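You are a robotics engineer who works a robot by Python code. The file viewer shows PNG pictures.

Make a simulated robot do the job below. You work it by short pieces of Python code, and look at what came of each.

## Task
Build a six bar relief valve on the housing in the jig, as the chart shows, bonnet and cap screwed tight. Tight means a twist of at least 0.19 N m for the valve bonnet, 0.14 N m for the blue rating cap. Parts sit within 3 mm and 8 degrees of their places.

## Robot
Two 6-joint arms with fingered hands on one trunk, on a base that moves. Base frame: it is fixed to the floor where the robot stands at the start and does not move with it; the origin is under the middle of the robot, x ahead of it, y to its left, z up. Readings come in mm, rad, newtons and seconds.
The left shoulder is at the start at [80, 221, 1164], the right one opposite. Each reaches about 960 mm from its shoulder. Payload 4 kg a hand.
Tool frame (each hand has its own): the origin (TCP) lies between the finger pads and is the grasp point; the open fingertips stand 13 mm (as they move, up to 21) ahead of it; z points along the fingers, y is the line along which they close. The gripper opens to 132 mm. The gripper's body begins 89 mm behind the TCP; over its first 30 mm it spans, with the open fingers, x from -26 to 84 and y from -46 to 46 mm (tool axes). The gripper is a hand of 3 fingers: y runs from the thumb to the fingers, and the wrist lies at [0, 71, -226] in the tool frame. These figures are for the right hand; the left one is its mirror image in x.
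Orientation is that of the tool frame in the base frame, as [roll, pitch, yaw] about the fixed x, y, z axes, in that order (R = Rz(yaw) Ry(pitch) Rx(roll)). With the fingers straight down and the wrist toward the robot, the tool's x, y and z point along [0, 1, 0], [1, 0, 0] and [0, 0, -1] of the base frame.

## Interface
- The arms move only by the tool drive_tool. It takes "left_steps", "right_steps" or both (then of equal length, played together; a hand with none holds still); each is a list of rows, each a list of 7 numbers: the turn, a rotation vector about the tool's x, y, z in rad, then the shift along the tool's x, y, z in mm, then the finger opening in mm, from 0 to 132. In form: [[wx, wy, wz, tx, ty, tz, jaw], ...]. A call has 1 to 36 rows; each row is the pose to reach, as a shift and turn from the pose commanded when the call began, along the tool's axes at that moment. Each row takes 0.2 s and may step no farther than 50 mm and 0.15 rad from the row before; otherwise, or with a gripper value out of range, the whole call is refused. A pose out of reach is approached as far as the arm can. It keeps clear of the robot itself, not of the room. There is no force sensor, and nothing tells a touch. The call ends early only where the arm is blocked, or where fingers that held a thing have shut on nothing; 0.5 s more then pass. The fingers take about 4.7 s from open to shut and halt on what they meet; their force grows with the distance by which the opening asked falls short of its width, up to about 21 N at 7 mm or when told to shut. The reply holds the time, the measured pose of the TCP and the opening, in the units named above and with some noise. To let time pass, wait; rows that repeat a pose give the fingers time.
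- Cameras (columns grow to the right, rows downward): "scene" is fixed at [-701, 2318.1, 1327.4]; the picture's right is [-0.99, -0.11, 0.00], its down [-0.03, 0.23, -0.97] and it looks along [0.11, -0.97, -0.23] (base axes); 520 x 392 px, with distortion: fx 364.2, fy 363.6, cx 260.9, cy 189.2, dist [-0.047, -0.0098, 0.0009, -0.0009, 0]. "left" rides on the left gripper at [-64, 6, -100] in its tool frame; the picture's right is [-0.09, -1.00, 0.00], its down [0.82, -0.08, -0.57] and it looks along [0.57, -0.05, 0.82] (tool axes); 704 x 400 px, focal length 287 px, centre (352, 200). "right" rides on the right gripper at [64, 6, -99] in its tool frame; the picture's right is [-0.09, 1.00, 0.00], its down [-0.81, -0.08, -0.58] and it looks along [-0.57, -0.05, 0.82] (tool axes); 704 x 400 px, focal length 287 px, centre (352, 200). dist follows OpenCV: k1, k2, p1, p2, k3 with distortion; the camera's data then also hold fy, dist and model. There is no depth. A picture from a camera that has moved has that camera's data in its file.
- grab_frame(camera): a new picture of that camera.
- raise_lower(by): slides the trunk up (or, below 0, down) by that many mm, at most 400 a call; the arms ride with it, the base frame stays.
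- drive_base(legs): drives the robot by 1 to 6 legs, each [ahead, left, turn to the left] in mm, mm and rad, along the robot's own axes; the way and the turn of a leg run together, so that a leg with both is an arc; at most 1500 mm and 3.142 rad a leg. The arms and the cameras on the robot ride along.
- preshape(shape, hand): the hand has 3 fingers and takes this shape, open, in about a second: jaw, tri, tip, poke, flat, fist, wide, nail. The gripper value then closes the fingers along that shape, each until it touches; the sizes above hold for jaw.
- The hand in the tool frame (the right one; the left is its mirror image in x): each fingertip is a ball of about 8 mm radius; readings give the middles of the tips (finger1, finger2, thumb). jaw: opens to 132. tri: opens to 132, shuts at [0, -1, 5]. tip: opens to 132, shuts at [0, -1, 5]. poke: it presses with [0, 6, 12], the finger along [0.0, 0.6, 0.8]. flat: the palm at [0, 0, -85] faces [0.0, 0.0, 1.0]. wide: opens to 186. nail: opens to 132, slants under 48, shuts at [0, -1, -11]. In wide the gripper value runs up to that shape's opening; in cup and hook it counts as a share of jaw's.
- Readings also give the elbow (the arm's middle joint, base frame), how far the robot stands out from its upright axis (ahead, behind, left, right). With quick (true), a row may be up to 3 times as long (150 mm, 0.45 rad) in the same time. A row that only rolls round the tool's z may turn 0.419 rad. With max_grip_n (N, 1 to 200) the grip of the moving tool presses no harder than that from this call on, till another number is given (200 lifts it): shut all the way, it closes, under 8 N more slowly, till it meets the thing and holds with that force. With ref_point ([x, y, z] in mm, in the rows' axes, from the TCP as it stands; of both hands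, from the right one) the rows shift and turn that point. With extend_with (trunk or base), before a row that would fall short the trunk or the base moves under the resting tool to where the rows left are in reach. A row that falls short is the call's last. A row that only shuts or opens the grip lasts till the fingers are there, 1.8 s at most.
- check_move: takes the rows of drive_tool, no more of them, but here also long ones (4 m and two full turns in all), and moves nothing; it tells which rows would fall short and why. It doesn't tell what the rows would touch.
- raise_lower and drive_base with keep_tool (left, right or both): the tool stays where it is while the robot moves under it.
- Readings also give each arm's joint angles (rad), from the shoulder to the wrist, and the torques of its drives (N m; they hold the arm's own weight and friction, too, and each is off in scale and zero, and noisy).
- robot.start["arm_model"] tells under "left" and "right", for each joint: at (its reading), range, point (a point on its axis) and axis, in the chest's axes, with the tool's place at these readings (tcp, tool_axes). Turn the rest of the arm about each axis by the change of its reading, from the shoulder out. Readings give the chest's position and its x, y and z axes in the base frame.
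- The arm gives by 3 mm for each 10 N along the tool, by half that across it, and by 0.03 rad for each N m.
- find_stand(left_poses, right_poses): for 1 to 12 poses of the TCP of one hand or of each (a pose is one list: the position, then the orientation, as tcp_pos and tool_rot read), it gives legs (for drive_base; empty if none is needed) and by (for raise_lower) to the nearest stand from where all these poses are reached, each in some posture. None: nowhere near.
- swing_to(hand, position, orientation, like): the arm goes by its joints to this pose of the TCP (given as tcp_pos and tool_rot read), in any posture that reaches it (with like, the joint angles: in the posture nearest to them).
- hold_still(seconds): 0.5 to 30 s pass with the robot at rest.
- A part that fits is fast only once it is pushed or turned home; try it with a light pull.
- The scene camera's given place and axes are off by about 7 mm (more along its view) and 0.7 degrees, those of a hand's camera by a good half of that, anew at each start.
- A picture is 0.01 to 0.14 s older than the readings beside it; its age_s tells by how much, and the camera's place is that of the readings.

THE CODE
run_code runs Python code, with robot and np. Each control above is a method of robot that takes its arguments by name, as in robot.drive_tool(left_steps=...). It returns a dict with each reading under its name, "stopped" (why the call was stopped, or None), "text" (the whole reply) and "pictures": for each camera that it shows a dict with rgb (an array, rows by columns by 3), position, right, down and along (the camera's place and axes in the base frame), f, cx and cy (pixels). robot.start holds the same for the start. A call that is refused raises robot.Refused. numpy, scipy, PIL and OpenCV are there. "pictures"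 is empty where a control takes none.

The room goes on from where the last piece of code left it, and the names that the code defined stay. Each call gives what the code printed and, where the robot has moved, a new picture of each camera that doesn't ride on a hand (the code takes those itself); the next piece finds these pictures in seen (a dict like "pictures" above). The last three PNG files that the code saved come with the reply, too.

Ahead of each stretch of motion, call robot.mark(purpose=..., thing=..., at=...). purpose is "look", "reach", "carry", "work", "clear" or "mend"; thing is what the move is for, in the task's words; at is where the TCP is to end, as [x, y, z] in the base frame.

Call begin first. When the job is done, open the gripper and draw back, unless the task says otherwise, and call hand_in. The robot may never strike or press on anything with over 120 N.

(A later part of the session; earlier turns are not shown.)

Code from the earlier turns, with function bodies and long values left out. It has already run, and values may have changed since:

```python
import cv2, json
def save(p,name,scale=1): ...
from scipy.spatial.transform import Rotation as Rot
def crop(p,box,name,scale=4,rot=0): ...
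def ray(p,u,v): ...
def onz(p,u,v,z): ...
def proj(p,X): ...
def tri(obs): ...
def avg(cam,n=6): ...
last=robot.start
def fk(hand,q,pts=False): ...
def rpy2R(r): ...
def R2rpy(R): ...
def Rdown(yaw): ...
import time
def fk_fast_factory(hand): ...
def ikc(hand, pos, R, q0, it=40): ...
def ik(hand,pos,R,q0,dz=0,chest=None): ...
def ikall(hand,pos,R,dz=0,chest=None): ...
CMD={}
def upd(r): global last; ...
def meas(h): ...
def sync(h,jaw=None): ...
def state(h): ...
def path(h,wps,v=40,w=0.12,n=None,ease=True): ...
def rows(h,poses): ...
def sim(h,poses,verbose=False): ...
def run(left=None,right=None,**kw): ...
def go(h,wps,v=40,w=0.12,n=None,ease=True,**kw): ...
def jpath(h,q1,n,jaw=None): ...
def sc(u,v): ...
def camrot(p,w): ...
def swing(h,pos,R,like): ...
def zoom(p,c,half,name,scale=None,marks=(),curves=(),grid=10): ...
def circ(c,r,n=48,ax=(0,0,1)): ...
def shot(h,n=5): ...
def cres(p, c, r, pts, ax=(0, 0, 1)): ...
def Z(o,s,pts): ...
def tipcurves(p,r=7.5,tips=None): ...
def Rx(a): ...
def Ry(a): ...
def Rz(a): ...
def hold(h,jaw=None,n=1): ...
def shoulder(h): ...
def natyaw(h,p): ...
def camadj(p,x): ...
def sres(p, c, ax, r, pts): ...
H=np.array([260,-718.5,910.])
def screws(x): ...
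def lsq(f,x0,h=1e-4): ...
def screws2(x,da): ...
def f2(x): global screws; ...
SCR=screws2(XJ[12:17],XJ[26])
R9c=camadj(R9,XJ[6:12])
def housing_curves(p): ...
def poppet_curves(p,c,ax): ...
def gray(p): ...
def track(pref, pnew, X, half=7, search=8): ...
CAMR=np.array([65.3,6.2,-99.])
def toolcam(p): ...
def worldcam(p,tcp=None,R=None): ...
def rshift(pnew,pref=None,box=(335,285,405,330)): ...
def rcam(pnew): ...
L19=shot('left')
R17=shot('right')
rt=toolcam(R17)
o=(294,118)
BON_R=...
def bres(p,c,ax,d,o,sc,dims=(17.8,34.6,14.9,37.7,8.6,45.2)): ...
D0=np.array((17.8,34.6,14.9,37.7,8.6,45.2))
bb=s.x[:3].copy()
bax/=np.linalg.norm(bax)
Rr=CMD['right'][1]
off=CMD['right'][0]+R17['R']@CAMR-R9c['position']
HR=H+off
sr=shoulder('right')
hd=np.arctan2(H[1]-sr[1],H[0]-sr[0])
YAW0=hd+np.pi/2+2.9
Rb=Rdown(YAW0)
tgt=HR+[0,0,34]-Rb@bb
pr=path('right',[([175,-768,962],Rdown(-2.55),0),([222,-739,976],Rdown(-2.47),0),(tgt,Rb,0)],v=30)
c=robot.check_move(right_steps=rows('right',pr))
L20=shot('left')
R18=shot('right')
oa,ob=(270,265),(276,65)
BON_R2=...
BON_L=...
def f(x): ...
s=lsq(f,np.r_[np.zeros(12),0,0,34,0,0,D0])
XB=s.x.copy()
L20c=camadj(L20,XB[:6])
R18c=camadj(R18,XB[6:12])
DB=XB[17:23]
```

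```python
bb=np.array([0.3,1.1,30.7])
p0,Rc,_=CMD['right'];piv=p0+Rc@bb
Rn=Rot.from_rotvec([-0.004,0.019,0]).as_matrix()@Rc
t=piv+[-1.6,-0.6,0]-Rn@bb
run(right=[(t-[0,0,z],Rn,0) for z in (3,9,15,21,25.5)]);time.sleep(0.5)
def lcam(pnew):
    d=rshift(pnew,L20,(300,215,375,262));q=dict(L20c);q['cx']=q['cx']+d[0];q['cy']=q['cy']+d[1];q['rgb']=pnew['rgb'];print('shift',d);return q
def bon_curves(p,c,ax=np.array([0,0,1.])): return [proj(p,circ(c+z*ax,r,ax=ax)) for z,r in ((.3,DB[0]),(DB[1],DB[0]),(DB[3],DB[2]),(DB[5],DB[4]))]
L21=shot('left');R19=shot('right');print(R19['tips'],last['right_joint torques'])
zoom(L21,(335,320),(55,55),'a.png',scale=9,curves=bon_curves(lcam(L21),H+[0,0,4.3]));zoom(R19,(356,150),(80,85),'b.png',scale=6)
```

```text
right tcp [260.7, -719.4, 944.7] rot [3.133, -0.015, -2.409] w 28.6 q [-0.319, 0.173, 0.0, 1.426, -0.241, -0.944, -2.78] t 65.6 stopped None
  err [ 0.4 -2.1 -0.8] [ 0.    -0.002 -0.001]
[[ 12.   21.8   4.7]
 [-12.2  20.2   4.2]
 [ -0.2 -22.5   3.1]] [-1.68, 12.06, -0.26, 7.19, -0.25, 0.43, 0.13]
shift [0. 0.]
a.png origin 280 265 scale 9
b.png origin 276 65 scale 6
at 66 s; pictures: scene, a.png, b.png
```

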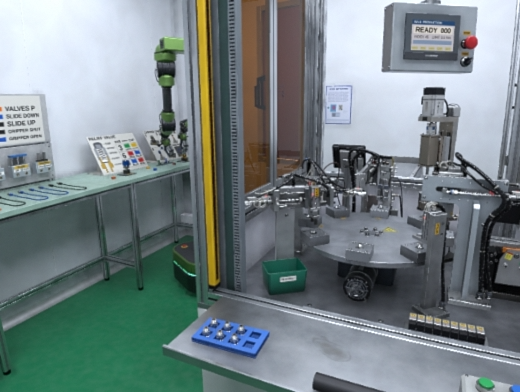

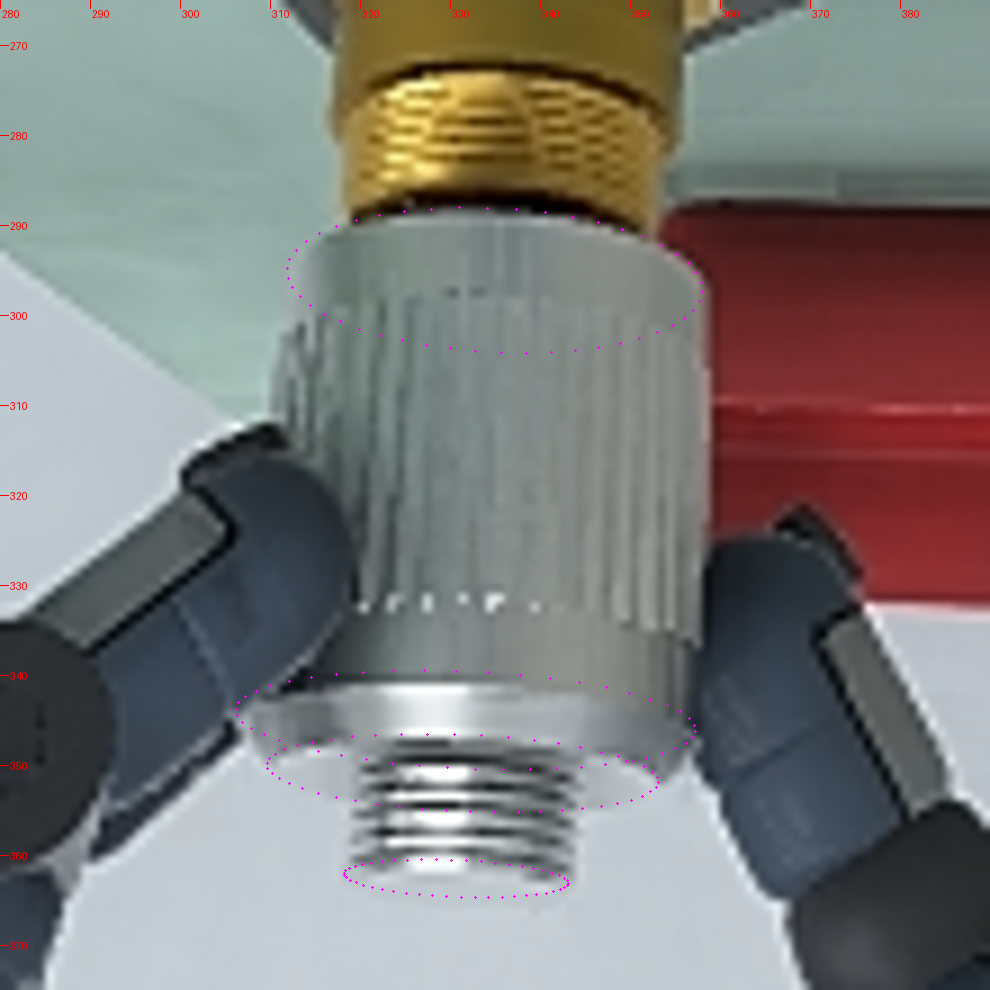

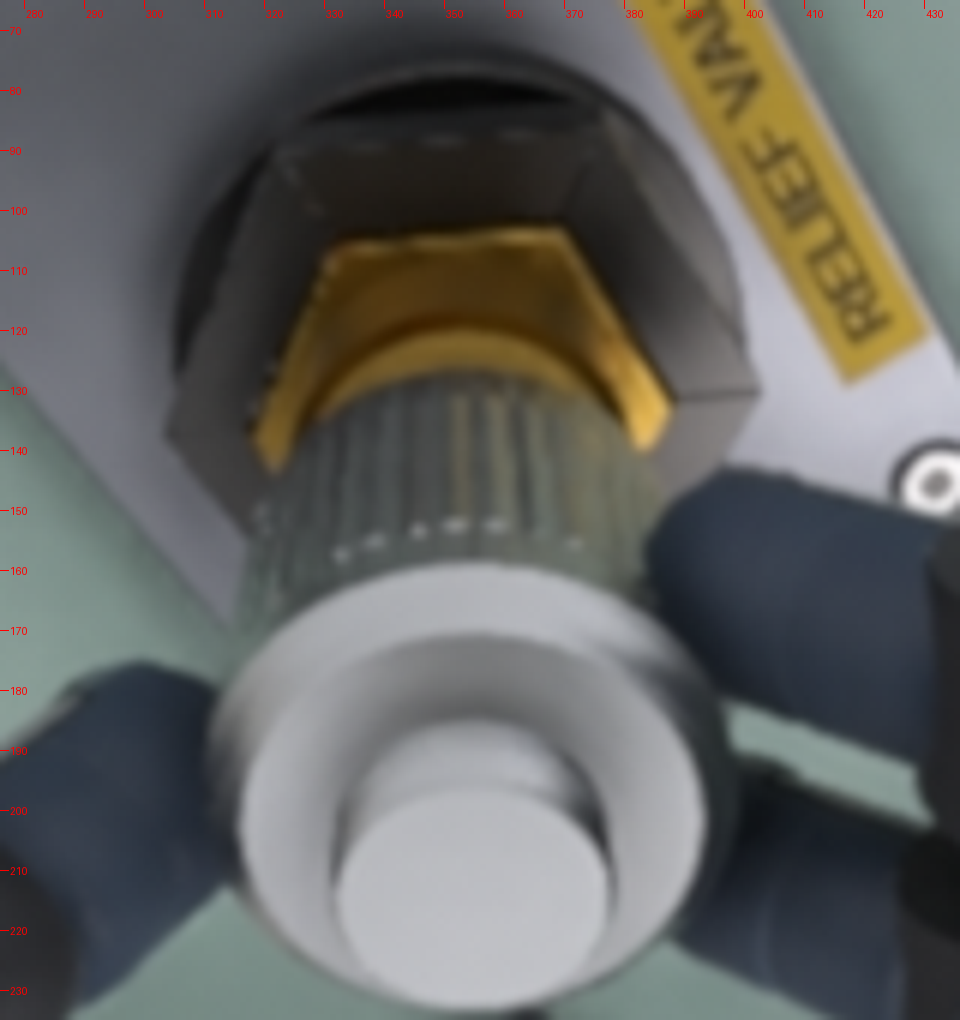

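```python
def bheight(pnew,zguess,pref=None,zref=None):
    # height of the bonnet's bottom from the left camera: match the band round the top chamfer
    pref=pref or L21c;zref=4.8 if zref is None else zref;cam=lcam(pnew)
    def strip(p,z0,lo,hi):
        d=p['position']-H;a0=np.arctan2(d[1],d[0]);aa,zz=np.meshgrid(a0+np.linspace(-.35,.35,21),np.arange(lo,hi,.1))
        X=H+np.stack([18*np.cos(aa),18*np.sin(aa),zz+z0],-1);m=proj(p,X.reshape(-1,3)).reshape(*aa.shape,2).astype(np.float32)-.5
        return cv2.remap(np.asarray(p['rgb']).astype(np.float32),m[...,0],m[...,1],cv2.INTER_CUBIC).mean(1)
    a=strip(cam,zguess,-8,8);zz=np.arange(-8,8,.1)+zguess
    g=np.gradient(cv2.GaussianBlur(a[:,2:3],(1,0),0,sigmaY=3)[:,0]);zb=zz[g.argmax()]
    a=strip(cam,zguess+DB[1],-5,5);zz=np.arange(-5,5,.1)+zguess
    g=np.gradient(cv2.GaussianBlur(a[:,2:3],(1,0),0,sigmaY=3)[:,0]);zt=zz[g.argmax()]
    print('bottom edge',round(zb,2),'by chamfer',round(zt,2));return cam
L21c=lcam(L21);bheight(L21,4.5)
p0,Rc,_=CMD['right'];PB0=p0.copy()
robot.mark(purpose='carry',thing='valve bonnet',at=(p0-[0,0,10.5]).tolist())
run(right=[(p0-[0,0,z],Rc,0) for z in (3,6,8.5,10.5)]);time.sleep(0.5)
L22=shot('left');R20=shot('right');print(R20['tips'],last['right_joint torques'])
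cam=bheight(L22,-5)
zoom(L22,(335,310),(55,55),'a.png',scale=9,curves=bon_curves(cam,H+[0,0,-5.7]));zoom(R20,(356,150),(80,85),'b.png',scale=6)
```

```text
shift [0. 0.]
shift [0. 0.]
bottom edge 4.8 by chamfer 5.2
right tcp [260.3, -718.8, 936.4] rot [3.133, -0.015, -2.409] w 28.9 q [-0.316, 0.176, 0.0, 1.396, -0.246, -0.918, -2.775] t 66.7 stopped None
  err [-0.  -1.5  1.4] [ 0.    -0.002 -0.001]
[[ 12.   21.8   4.7]
 [-12.2  20.2   4.2]
 [ -0.2 -22.5   3.1]] [-1.83, 11.37, -0.2, 6.92, 0.42, 0.52, 0.24]
shift [ 0.375 -0.25 ]
bottom edge -3.3 by chamfer -3.3
a.png origin 280 255 scale 9
b.png origin 276 65 scale 6
at 67 s; pictures: scene, a.png, b.png
```

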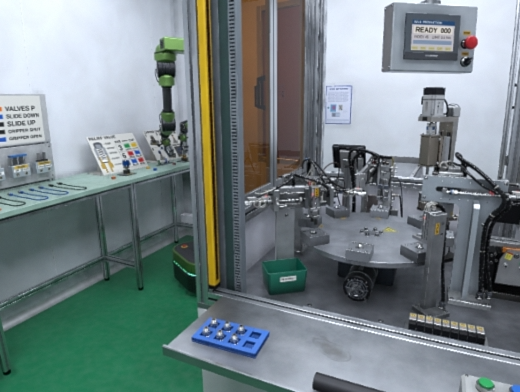

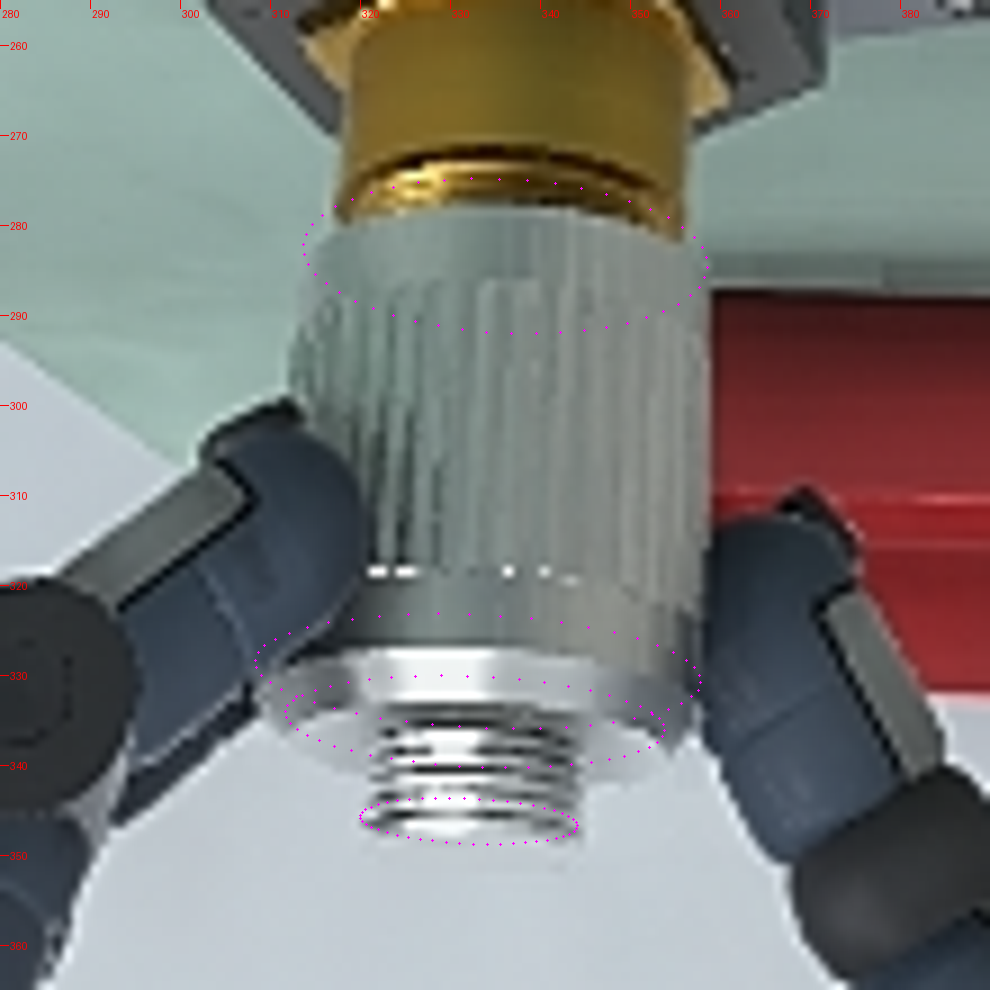

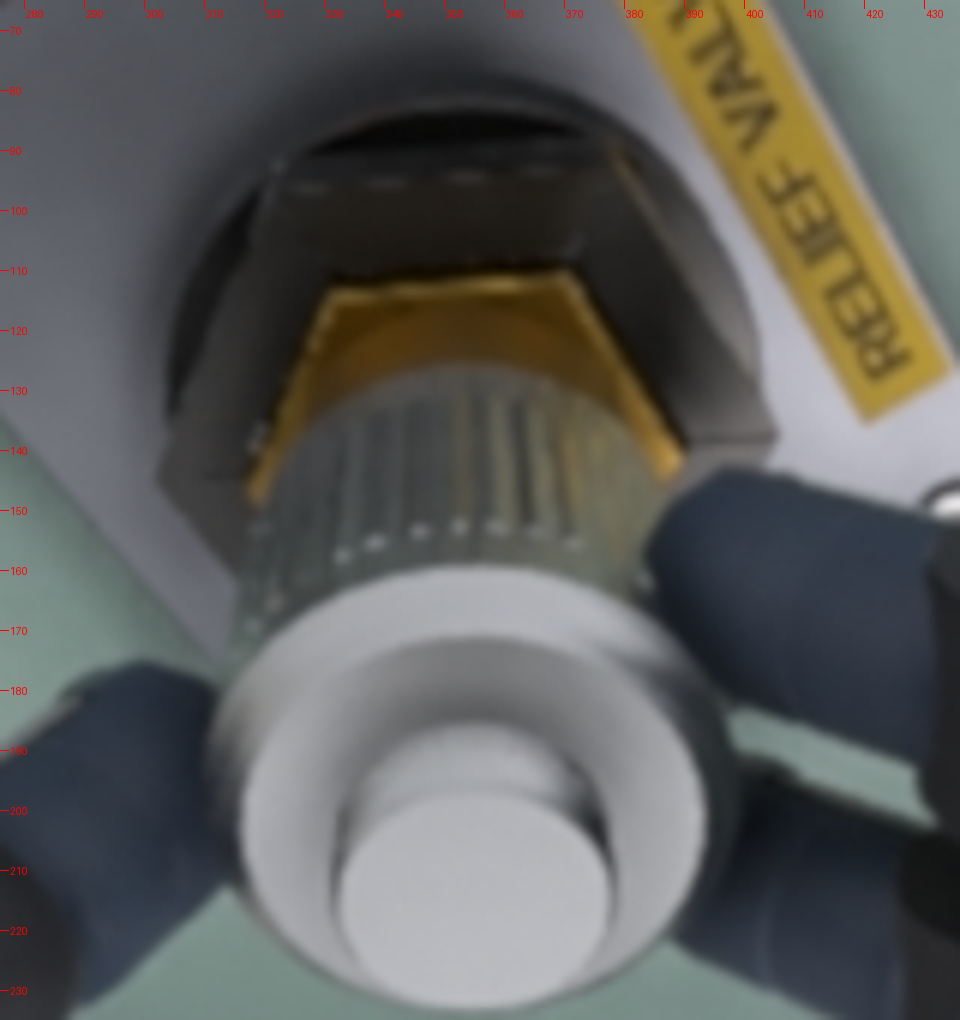

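```python
p0,Rc,_=CMD['right'];AX=p0+Rc@[0.7,1.3,4];print(AX)
def turn(h,ang,dz=0,jaw=None,step=0.14,axis=None):
    p0,Rc,j=CMD[h];a=AX if axis is None else axis;n=int(np.ceil(abs(ang)/step));out=[]
    for k in range(1,n+1):
        Q=Rz(ang*k/n);out.append((a+Q@(p0-a)+[0,0,dz*k/n],Q@Rc,j if jaw is None else jaw))
    return out
full=turn('right',-5.75,-3,step=0.3);print(sim('right',full),robot.check_move(right_steps=rows('right',full))['text'])
pr=turn('right',-3.0,-1.0);c=robot.check_move(right_steps=rows('right',pr));print(c['text'])
if 'every row is in reach' in c['text']:
    robot.mark(purpose='work',thing='valve bonnet',at=pr[-1][0].tolist())
    run(right=pr);time.sleep(0.4)
    L23=shot('left');R21=shot('right');print(R21['tips'],last['right_joint torques'])
    cam=bheight(L23,-5)
    zoom(L23,(335,310),(55,55),'a.png',scale=9,curves=bon_curves(cam,H+[0,0,-5.7]));zoom(R21,(356,150),(80,85),'b.png',scale=6)
```

```text
[ 258.852 -716.855  931.051]
(np.float64(0.3), array([-0.24,  0.18,  0.  ,  1.38,  0.24, -0.91,  2.73])) right hand would fall short: row 11, 12, 13, 14, 15, 16, 17, 18, 19, 20 (row 11: joint 6 at its end (1 is at the shoulder); short by 2.0 mm and 2.95 rad; another posture of the arm reaches the last pose; with extend_with the robot looks for a place from which the rows are in reach)
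right fingertips at the last pose, as now bent (base frame): [[236.0, -722.0, 927.0], [245.0, -700.0, 928.0], [282.0, -724.0, 929.0]]
every row is in reach
right fingertips at the last pose, as now bent (base frame): [[282.0, -722.0, 929.0], [265.0, -739.0, 930.0], [241.0, -703.0, 931.0]]
right tcp [256.7, -719.4, 934.8] rot [3.131, -0.012, 0.88] w 29.8 q [-0.255, 0.637, 0.0, 0.682, 0.063, -2.002, 0.08] t 71.7 stopped None
  err [-0.6 -2.8  0.8] [-0.004  0.002  0.005]
[[ 11.1  21.    3.7]
 [-12.2  20.2   4.2]
 [ -0.2 -22.5   3.1]] [-2.57, 16.06, -0.31, 6.07, 1.34, 0.38, -0.11]
shift [ 0.625 -0.5  ]
bottom edge -6.9 by chamfer -4.3
a.png origin 280 255 scale 9
b.png origin 276 65 scale 6
at 72 s; pictures: scene, a.png, b.png
```

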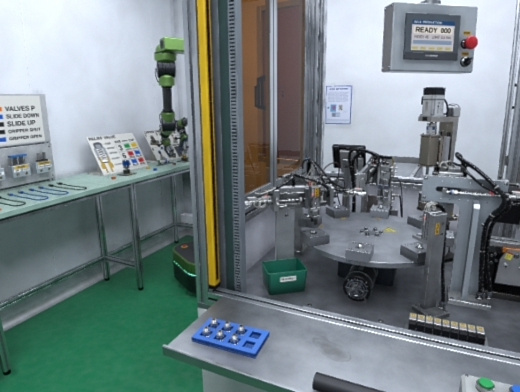

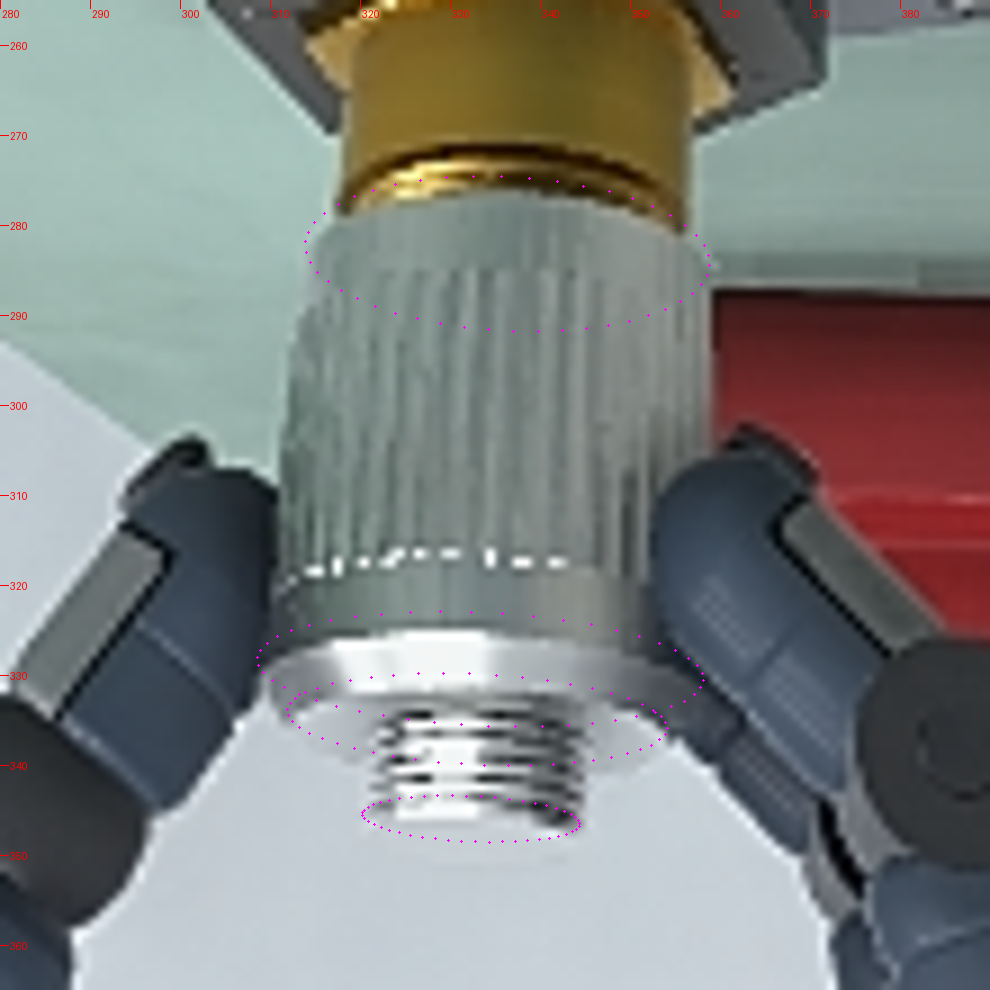

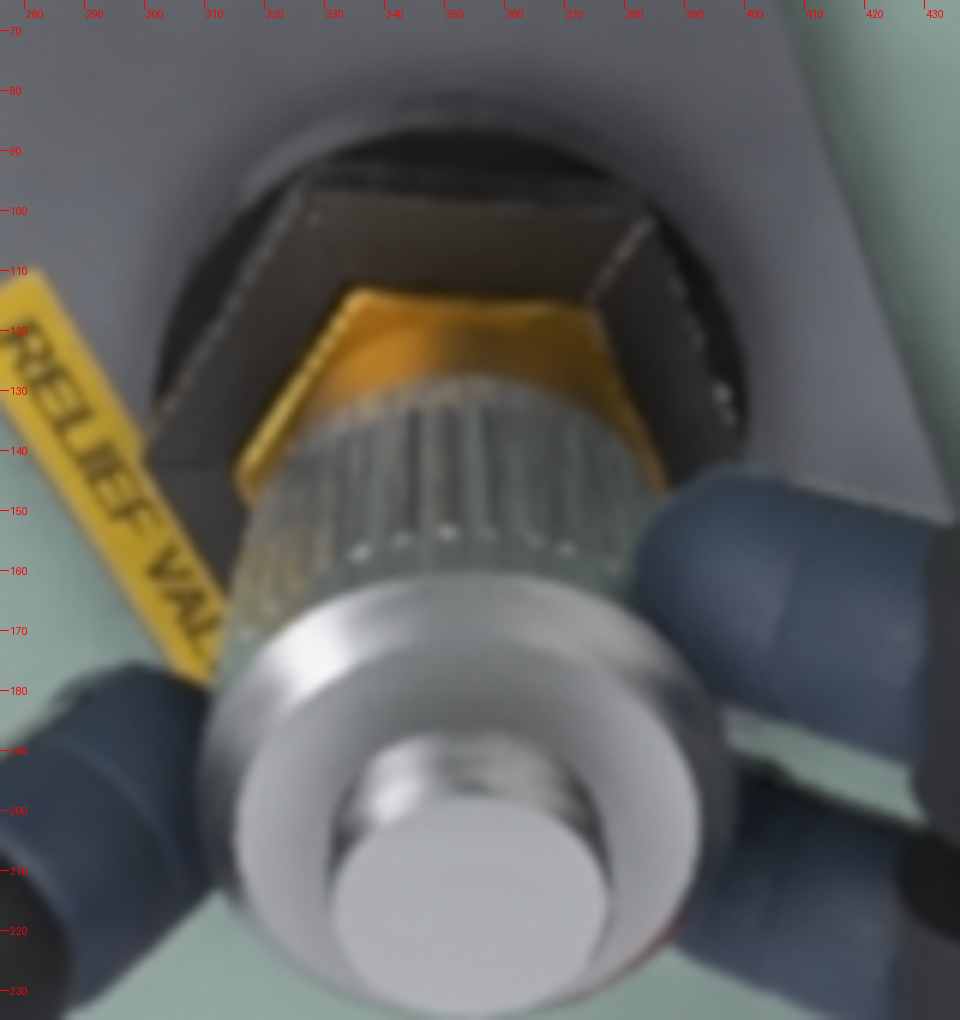

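```python
pr=turn('right',-2.8,-0.8);c=robot.check_move(right_steps=rows('right',pr));print(c['text'])
if 'every row is in reach' in c['text']:
    run(right=pr);time.sleep(0.4)
    L24=shot('left');R22=shot('right');print(R22['tips'],last['right_joint torques'])
    cam=bheight(L24,-5)
    zoom(L24,(335,310),(55,55),'a.png',scale=9,curves=bon_curves(cam,H+[0,0,-5.7]));zoom(R22,(356,150),(80,85),'b.png',scale=6)
```

```text
every row is in reach
right fingertips at the last pose, as now bent (base frame): [[237.0, -722.0, 930.0], [246.0, -699.0, 929.0], [281.0, -725.0, 930.0]]
right tcp [260.2, -718.4, 934.7] rot [3.138, -0.019, -1.922] w 30.1 q [-0.246, 0.169, 0.0, 1.398, 0.202, -0.895, 2.791] t 76.2 stopped None
  err [-0.2 -1.8  1.5] [-0.004 -0.005  0.003]
[[ 12.3  22.    5.2]
 [-11.9  21.3   3.9]
 [ -0.2 -22.5   3.1]] [-3.31, 11.85, -0.3, 6.09, 1.22, 0.62, 0.34]
shift [ 0.875 -0.625]
bottom edge -4.9 by chamfer -4.9
a.png origin 280 255 scale 9
b.png origin 276 65 scale 6
at 76 s; pictures: scene, a.png, b.png
```

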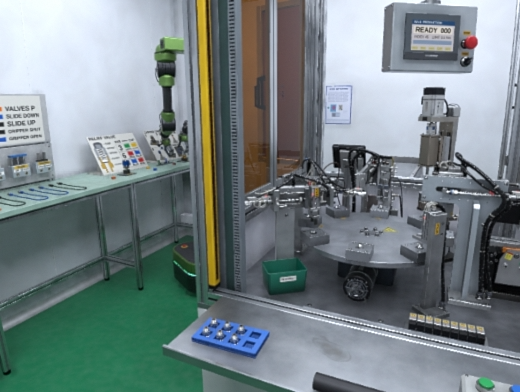

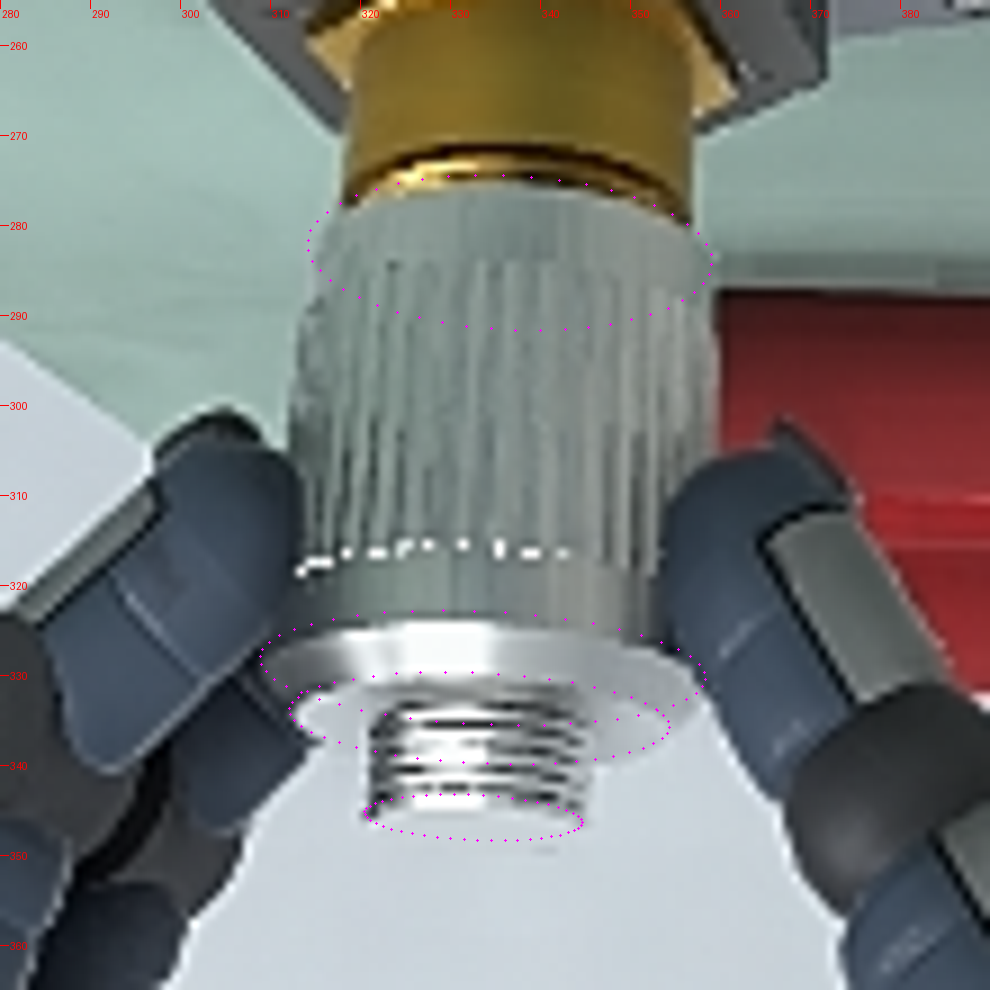

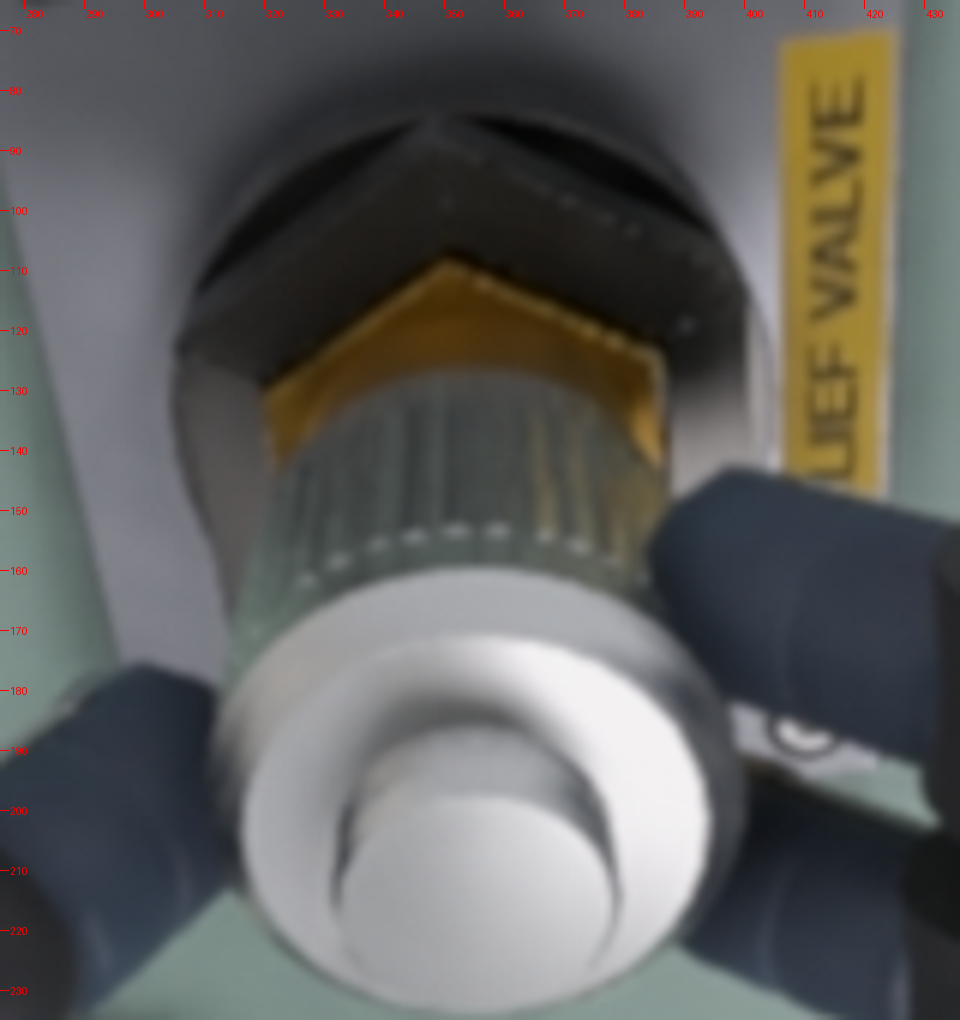

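```python
def rows(h,poses):
    p0,R0_,_=CMD[h];out=[];prev=np.zeros(3)
    for p,R,j in poses:
        w=Rot.from_matrix(R0_.T@R).as_rotvec();a=np.linalg.norm(w)
        if a>1e-6:
            w2=w/a*(a-2*np.pi)
            if np.linalg.norm(w2-prev)<np.linalg.norm(w-prev): w=w2
        prev=w;out.append([*map(float,w),*map(float,R0_.T@(p-p0)),float(j)])
    return out
GC=np.array([0.5,1.3,0])
def grip_pose(yaw,z): 
    R=Rdown(yaw);return np.array([AX[0],AX[1],z])-R@GC,R
def rewind(y_from,y_to,z,op=56,step=0.3):
    out=hold('right',op);p,_=grip_pose(y_to,z)
    out.append((p,Rdown(y_from),op))
    n=int(np.ceil(abs(y_to-y_from)/step))
    for k in range(1,n+1): out.append((p,Rdown(y_from+(y_to-y_from)*k/n),op if k<n-1 else op-8))
    return out
print(CMD['right'][0])
YEND=YAW0-5.8
pr=rewind(YEND,YAW0,934.5);c=robot.check_move(right_steps=rows('right',pr));print(len(pr),c['text'])
if 'every row is in reach' in c['text']:
    robot.mark(purpose='work',thing='valve bonnet',at=pr[-1][0].tolist())
    run(right=pr)
    L25=shot('left');R23=shot('right');print(R23['tips'],last['right_joint torques'])
    cam=bheight(L25,-5)
    zoom(L25,(335,310),(55,55),'a.png',scale=9,curves=bon_curves(cam,H+[0,0,-4.9]));zoom(R23,(356,150),(80,85),'b.png',scale=6)
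```

```text
[ 260.373 -716.6    933.225]
22 every row is in reach
right fingertips at the last pose, as now bent (base frame): [[237.0, -710.0, 929.0], [255.0, -695.0, 930.0], [275.0, -735.0, 931.0]]
right tcp [260.5, -719.6, 935.2] rot [3.14, 0.001, -2.409] w 46.1 q [-0.309, 0.171, 0.0, 1.398, -0.229, -0.902, -2.782] t 82.1 stopped None
  err [ 0.4 -2.1  0.7] [ 0.002  0.    -0.001]
[[ 11.4  31.6   5.9]
 [-11.9  30.7   6.4]
 [  0.  -33.4   4. ]] [-1.05, 11.33, -0.14, 7.32, -0.03, 0.41, 0.11]
shift [ 0.125 -0.125]
bottom edge -4.8 by chamfer -4.7
a.png origin 280 255 scale 9
b.png origin 276 65 scale 6
at 82 s; pictures: scene, a.png, b.png
```

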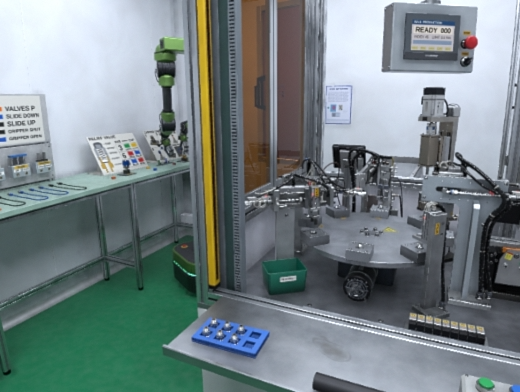

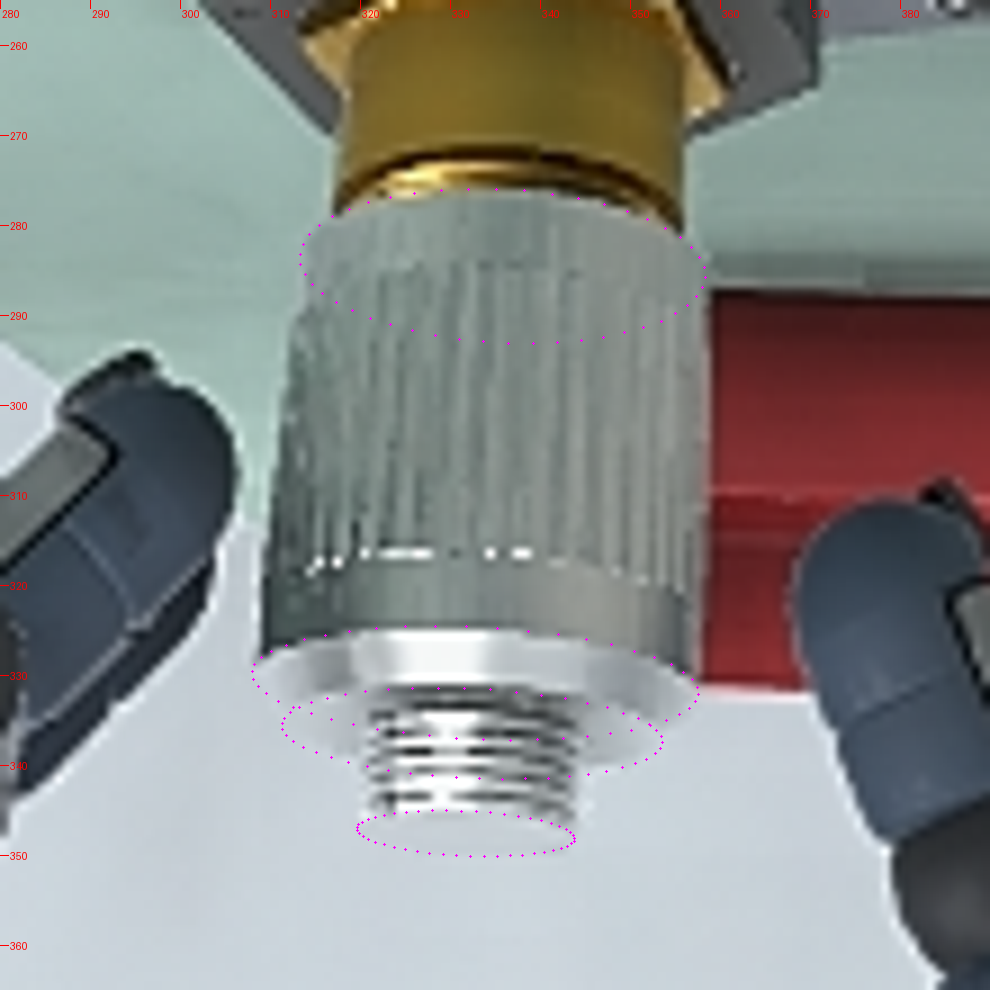

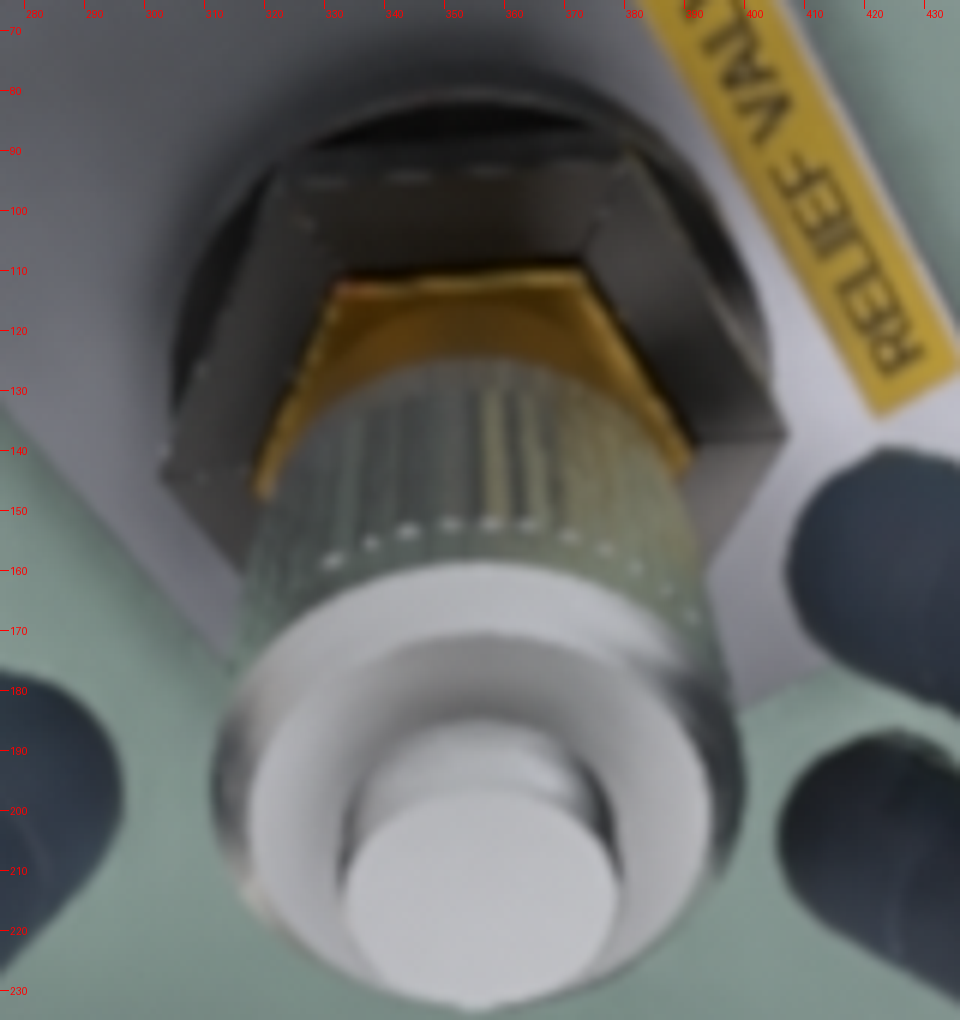

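```python
def rep(zg,tag=''):
    time.sleep(0.3);L=shot('left');R=shot('right');print(R['tips'].ravel(),last['right_joint torques']);cam=bheight(L,zg);return L,R,cam
LOG=[]
run(right=hold('right',0)+turn('right',-2.9,-1.2,step=0.146));LOG.append(rep(-5.5))
if not last['stopped']:
    run(right=turn('right',-2.9,-0.7,step=0.146));LOG.append(rep(-6.3))
L,R,cam=LOG[-1]
zoom(L,(335,310),(55,55),'a.png',scale=9,curves=bon_curves(cam,H+[0,0,-6.3]));zoom(R,(356,150),(80,85),'b.png',scale=6)
```

```text
right tcp [259.1, -717.9, 932.7] rot [-3.141, 0.007, 0.975] w 47.6 q [-0.274, 0.661, 0.0, 0.634, -0.003, -1.991, 0.005] t 87.7 stopped None
  err [ 1.6 -1.4 -0.6] [-0.005  0.004  0.   ]
[ 11.4  31.6   5.9 -12.3  32.3   5.4   0.  -33.4   4. ] [-0.88, 18.1, -0.26, 5.67, 0.27, -0.36, 0.15]
shift [0.125 0.   ]
bottom edge -4.6 by chamfer -4.7
right tcp [261.3, -716.8, 931.9] rot [-3.14, -0.003, -1.926] w 47.6 q [-0.237, 0.169, 0.0, 1.395, 0.225, -0.894, 2.784] t 92.2 stopped None
  err [ 1.1  0.  -0.7] [-0.003 -0.    -0.001]
[ 11.4  31.6   5.9 -12.3  32.3   5.4   0.  -33.4   4. ] [-2.02, 12.19, -0.15, 7.08, 0.26, 0.3, 0.12]
shift [ 0.25  -0.125]
bottom edge -4.6 by chamfer -4.6
a.png origin 280 255 scale 9
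b.png origin 276 65 scale 6
at 92 s; pictures: scene, a.png, b.png
```

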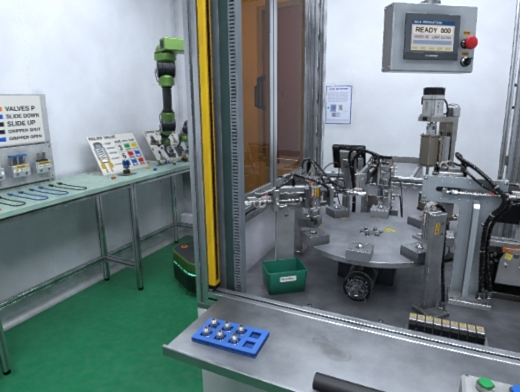

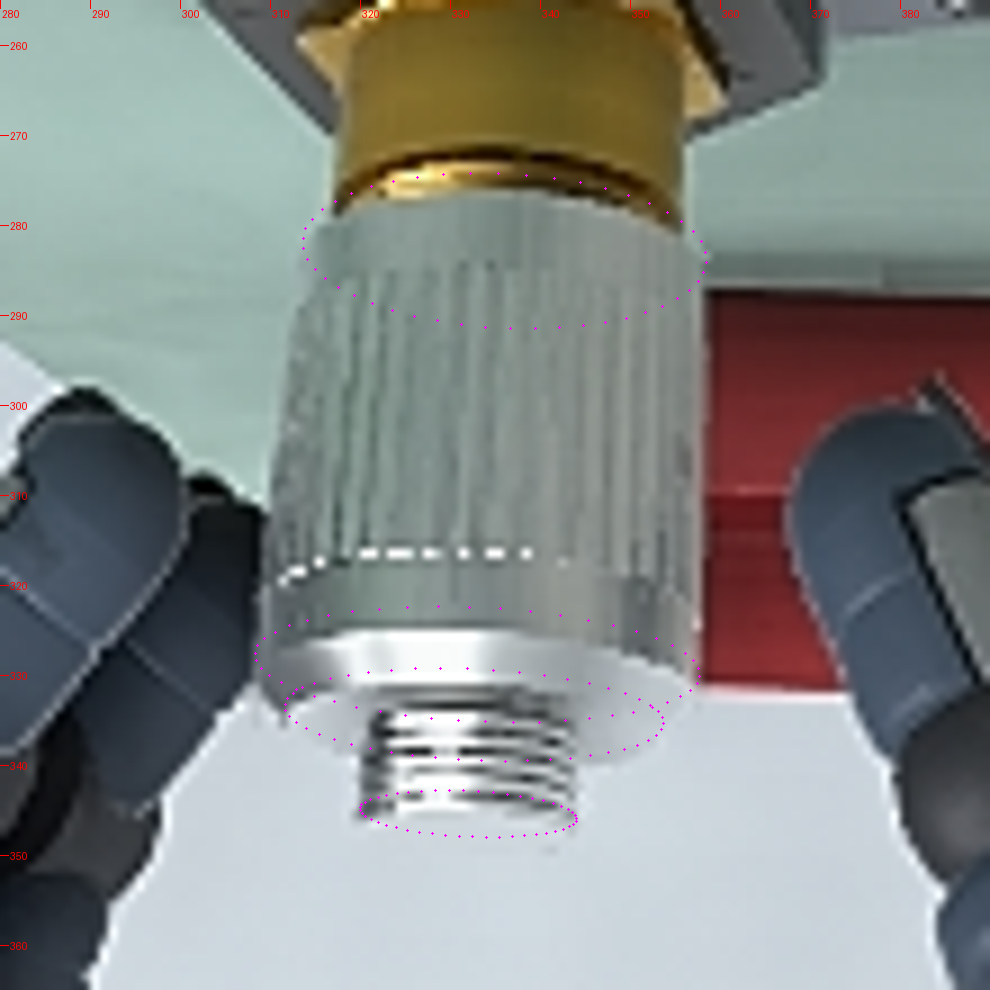

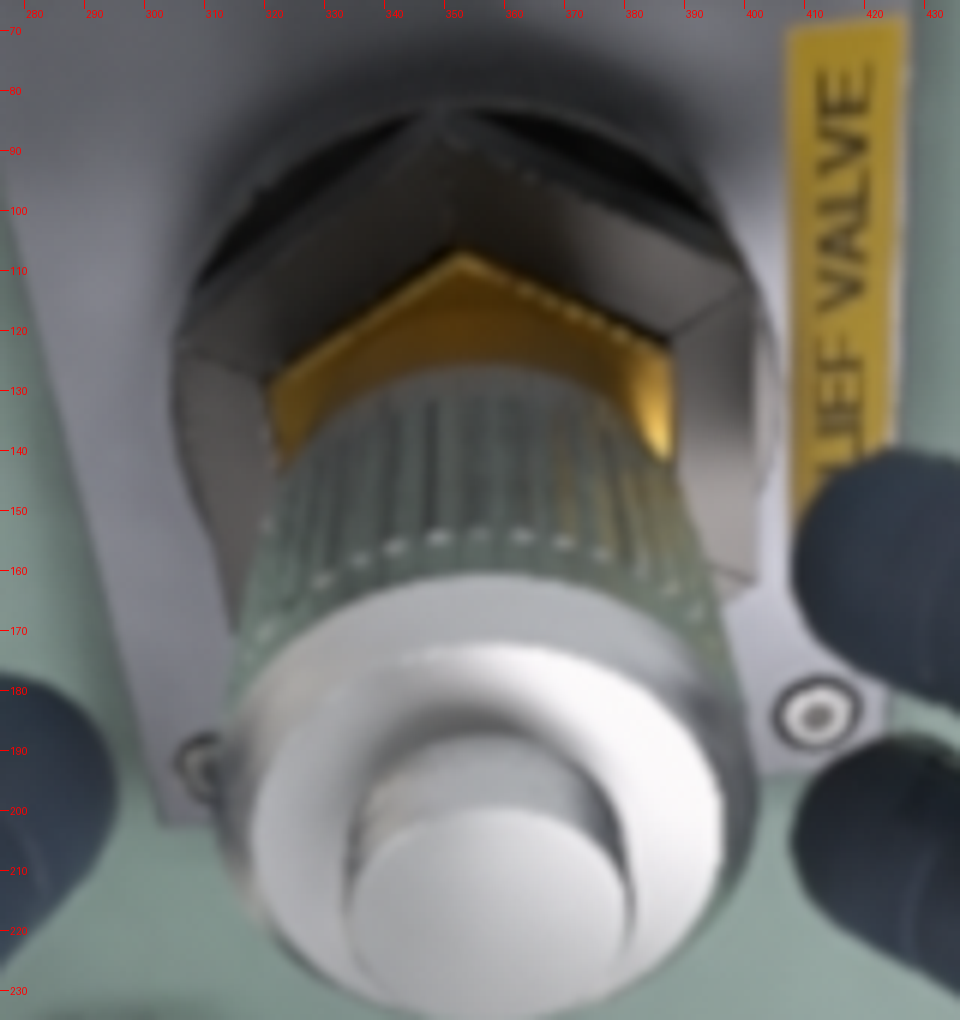

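```python
pr=rewind(YEND,YAW0,934.5)[1:]
robot.mark(purpose='mend',thing='valve bonnet',at=pr[-1][0].tolist())
run(right=pr+[(pr[-1][0],pr[-1][1],0)])
assert 25<last['right_gripper_width']<33 and not last['stopped']
robot.mark(purpose='work',thing='valve bonnet',at=grip_pose(YEND,932.6)[0].tolist())
run(right=turn('right',-2.9,-1.2,jaw=0,step=0.146));LOG.append(rep(-5.5))
if not last['stopped']:
    run(right=turn('right',-2.9,-0.7,jaw=0,step=0.146));LOG.append(rep(-6.3))
L,R,cam=LOG[-1]
zoom(L,(335,310),(55,55),'a.png',scale=9,curves=bon_curves(cam,H+[0,0,-6.3]));zoom(R,(356,150),(80,85),'b.png',scale=6)
```

```text
right tcp [260.4, -719.4, 933.9] rot [-3.141, 0.002, -2.411] w 29.5 q [-0.312, 0.169, 0.0, 1.398, -0.232, -0.901, -2.775] t 98.4 stopped None
  err [ 0.3 -1.9 -0.6] [ 0.001 -0.002 -0.003]
right tcp [257.0, -717.5, 934.5] rot [-3.136, 0.003, 0.977] w 29.0 q [-0.272, 0.663, 0.0, 0.628, -0.005, -1.993, 0.0] t 103.0 stopped None
  err [-0.5 -1.   1.2] [0.001 0.006 0.002]
[ 11.7  23.    5.5 -12.1  20.6   4.2  -0.7 -20.9   3.3] [-2.28, 17.88, -0.28, 5.54, 1.02, 0.12, -0.01]
shift [ 0.5  -0.25]
bottom edge -7.0 by chamfer -6.3
right tcp [260.8, -717.9, 932.2] rot [3.14, -0.002, -1.922] w 29.3 q [-0.237, 0.169, 0.0, 1.391, 0.227, -0.894, 2.78] t 107.5 stopped None
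  err [ 0.6 -1.1 -0.4] [-0.001  0.002  0.003]
[ 11.7  23.    5.5 -12.1  20.6   4.2  -0.7 -20.9   3.3] [-0.76, 11.67, -0.43, 6.92, -0.31, 0.73, -0.06]
shift [ 0.5   -0.125]
bottom edge -6.3 by chamfer -5.9
a.png origin 280 255 scale 9
b.png origin 276 65 scale 6
at 107 s; pictures: scene, a.png, b.png
```

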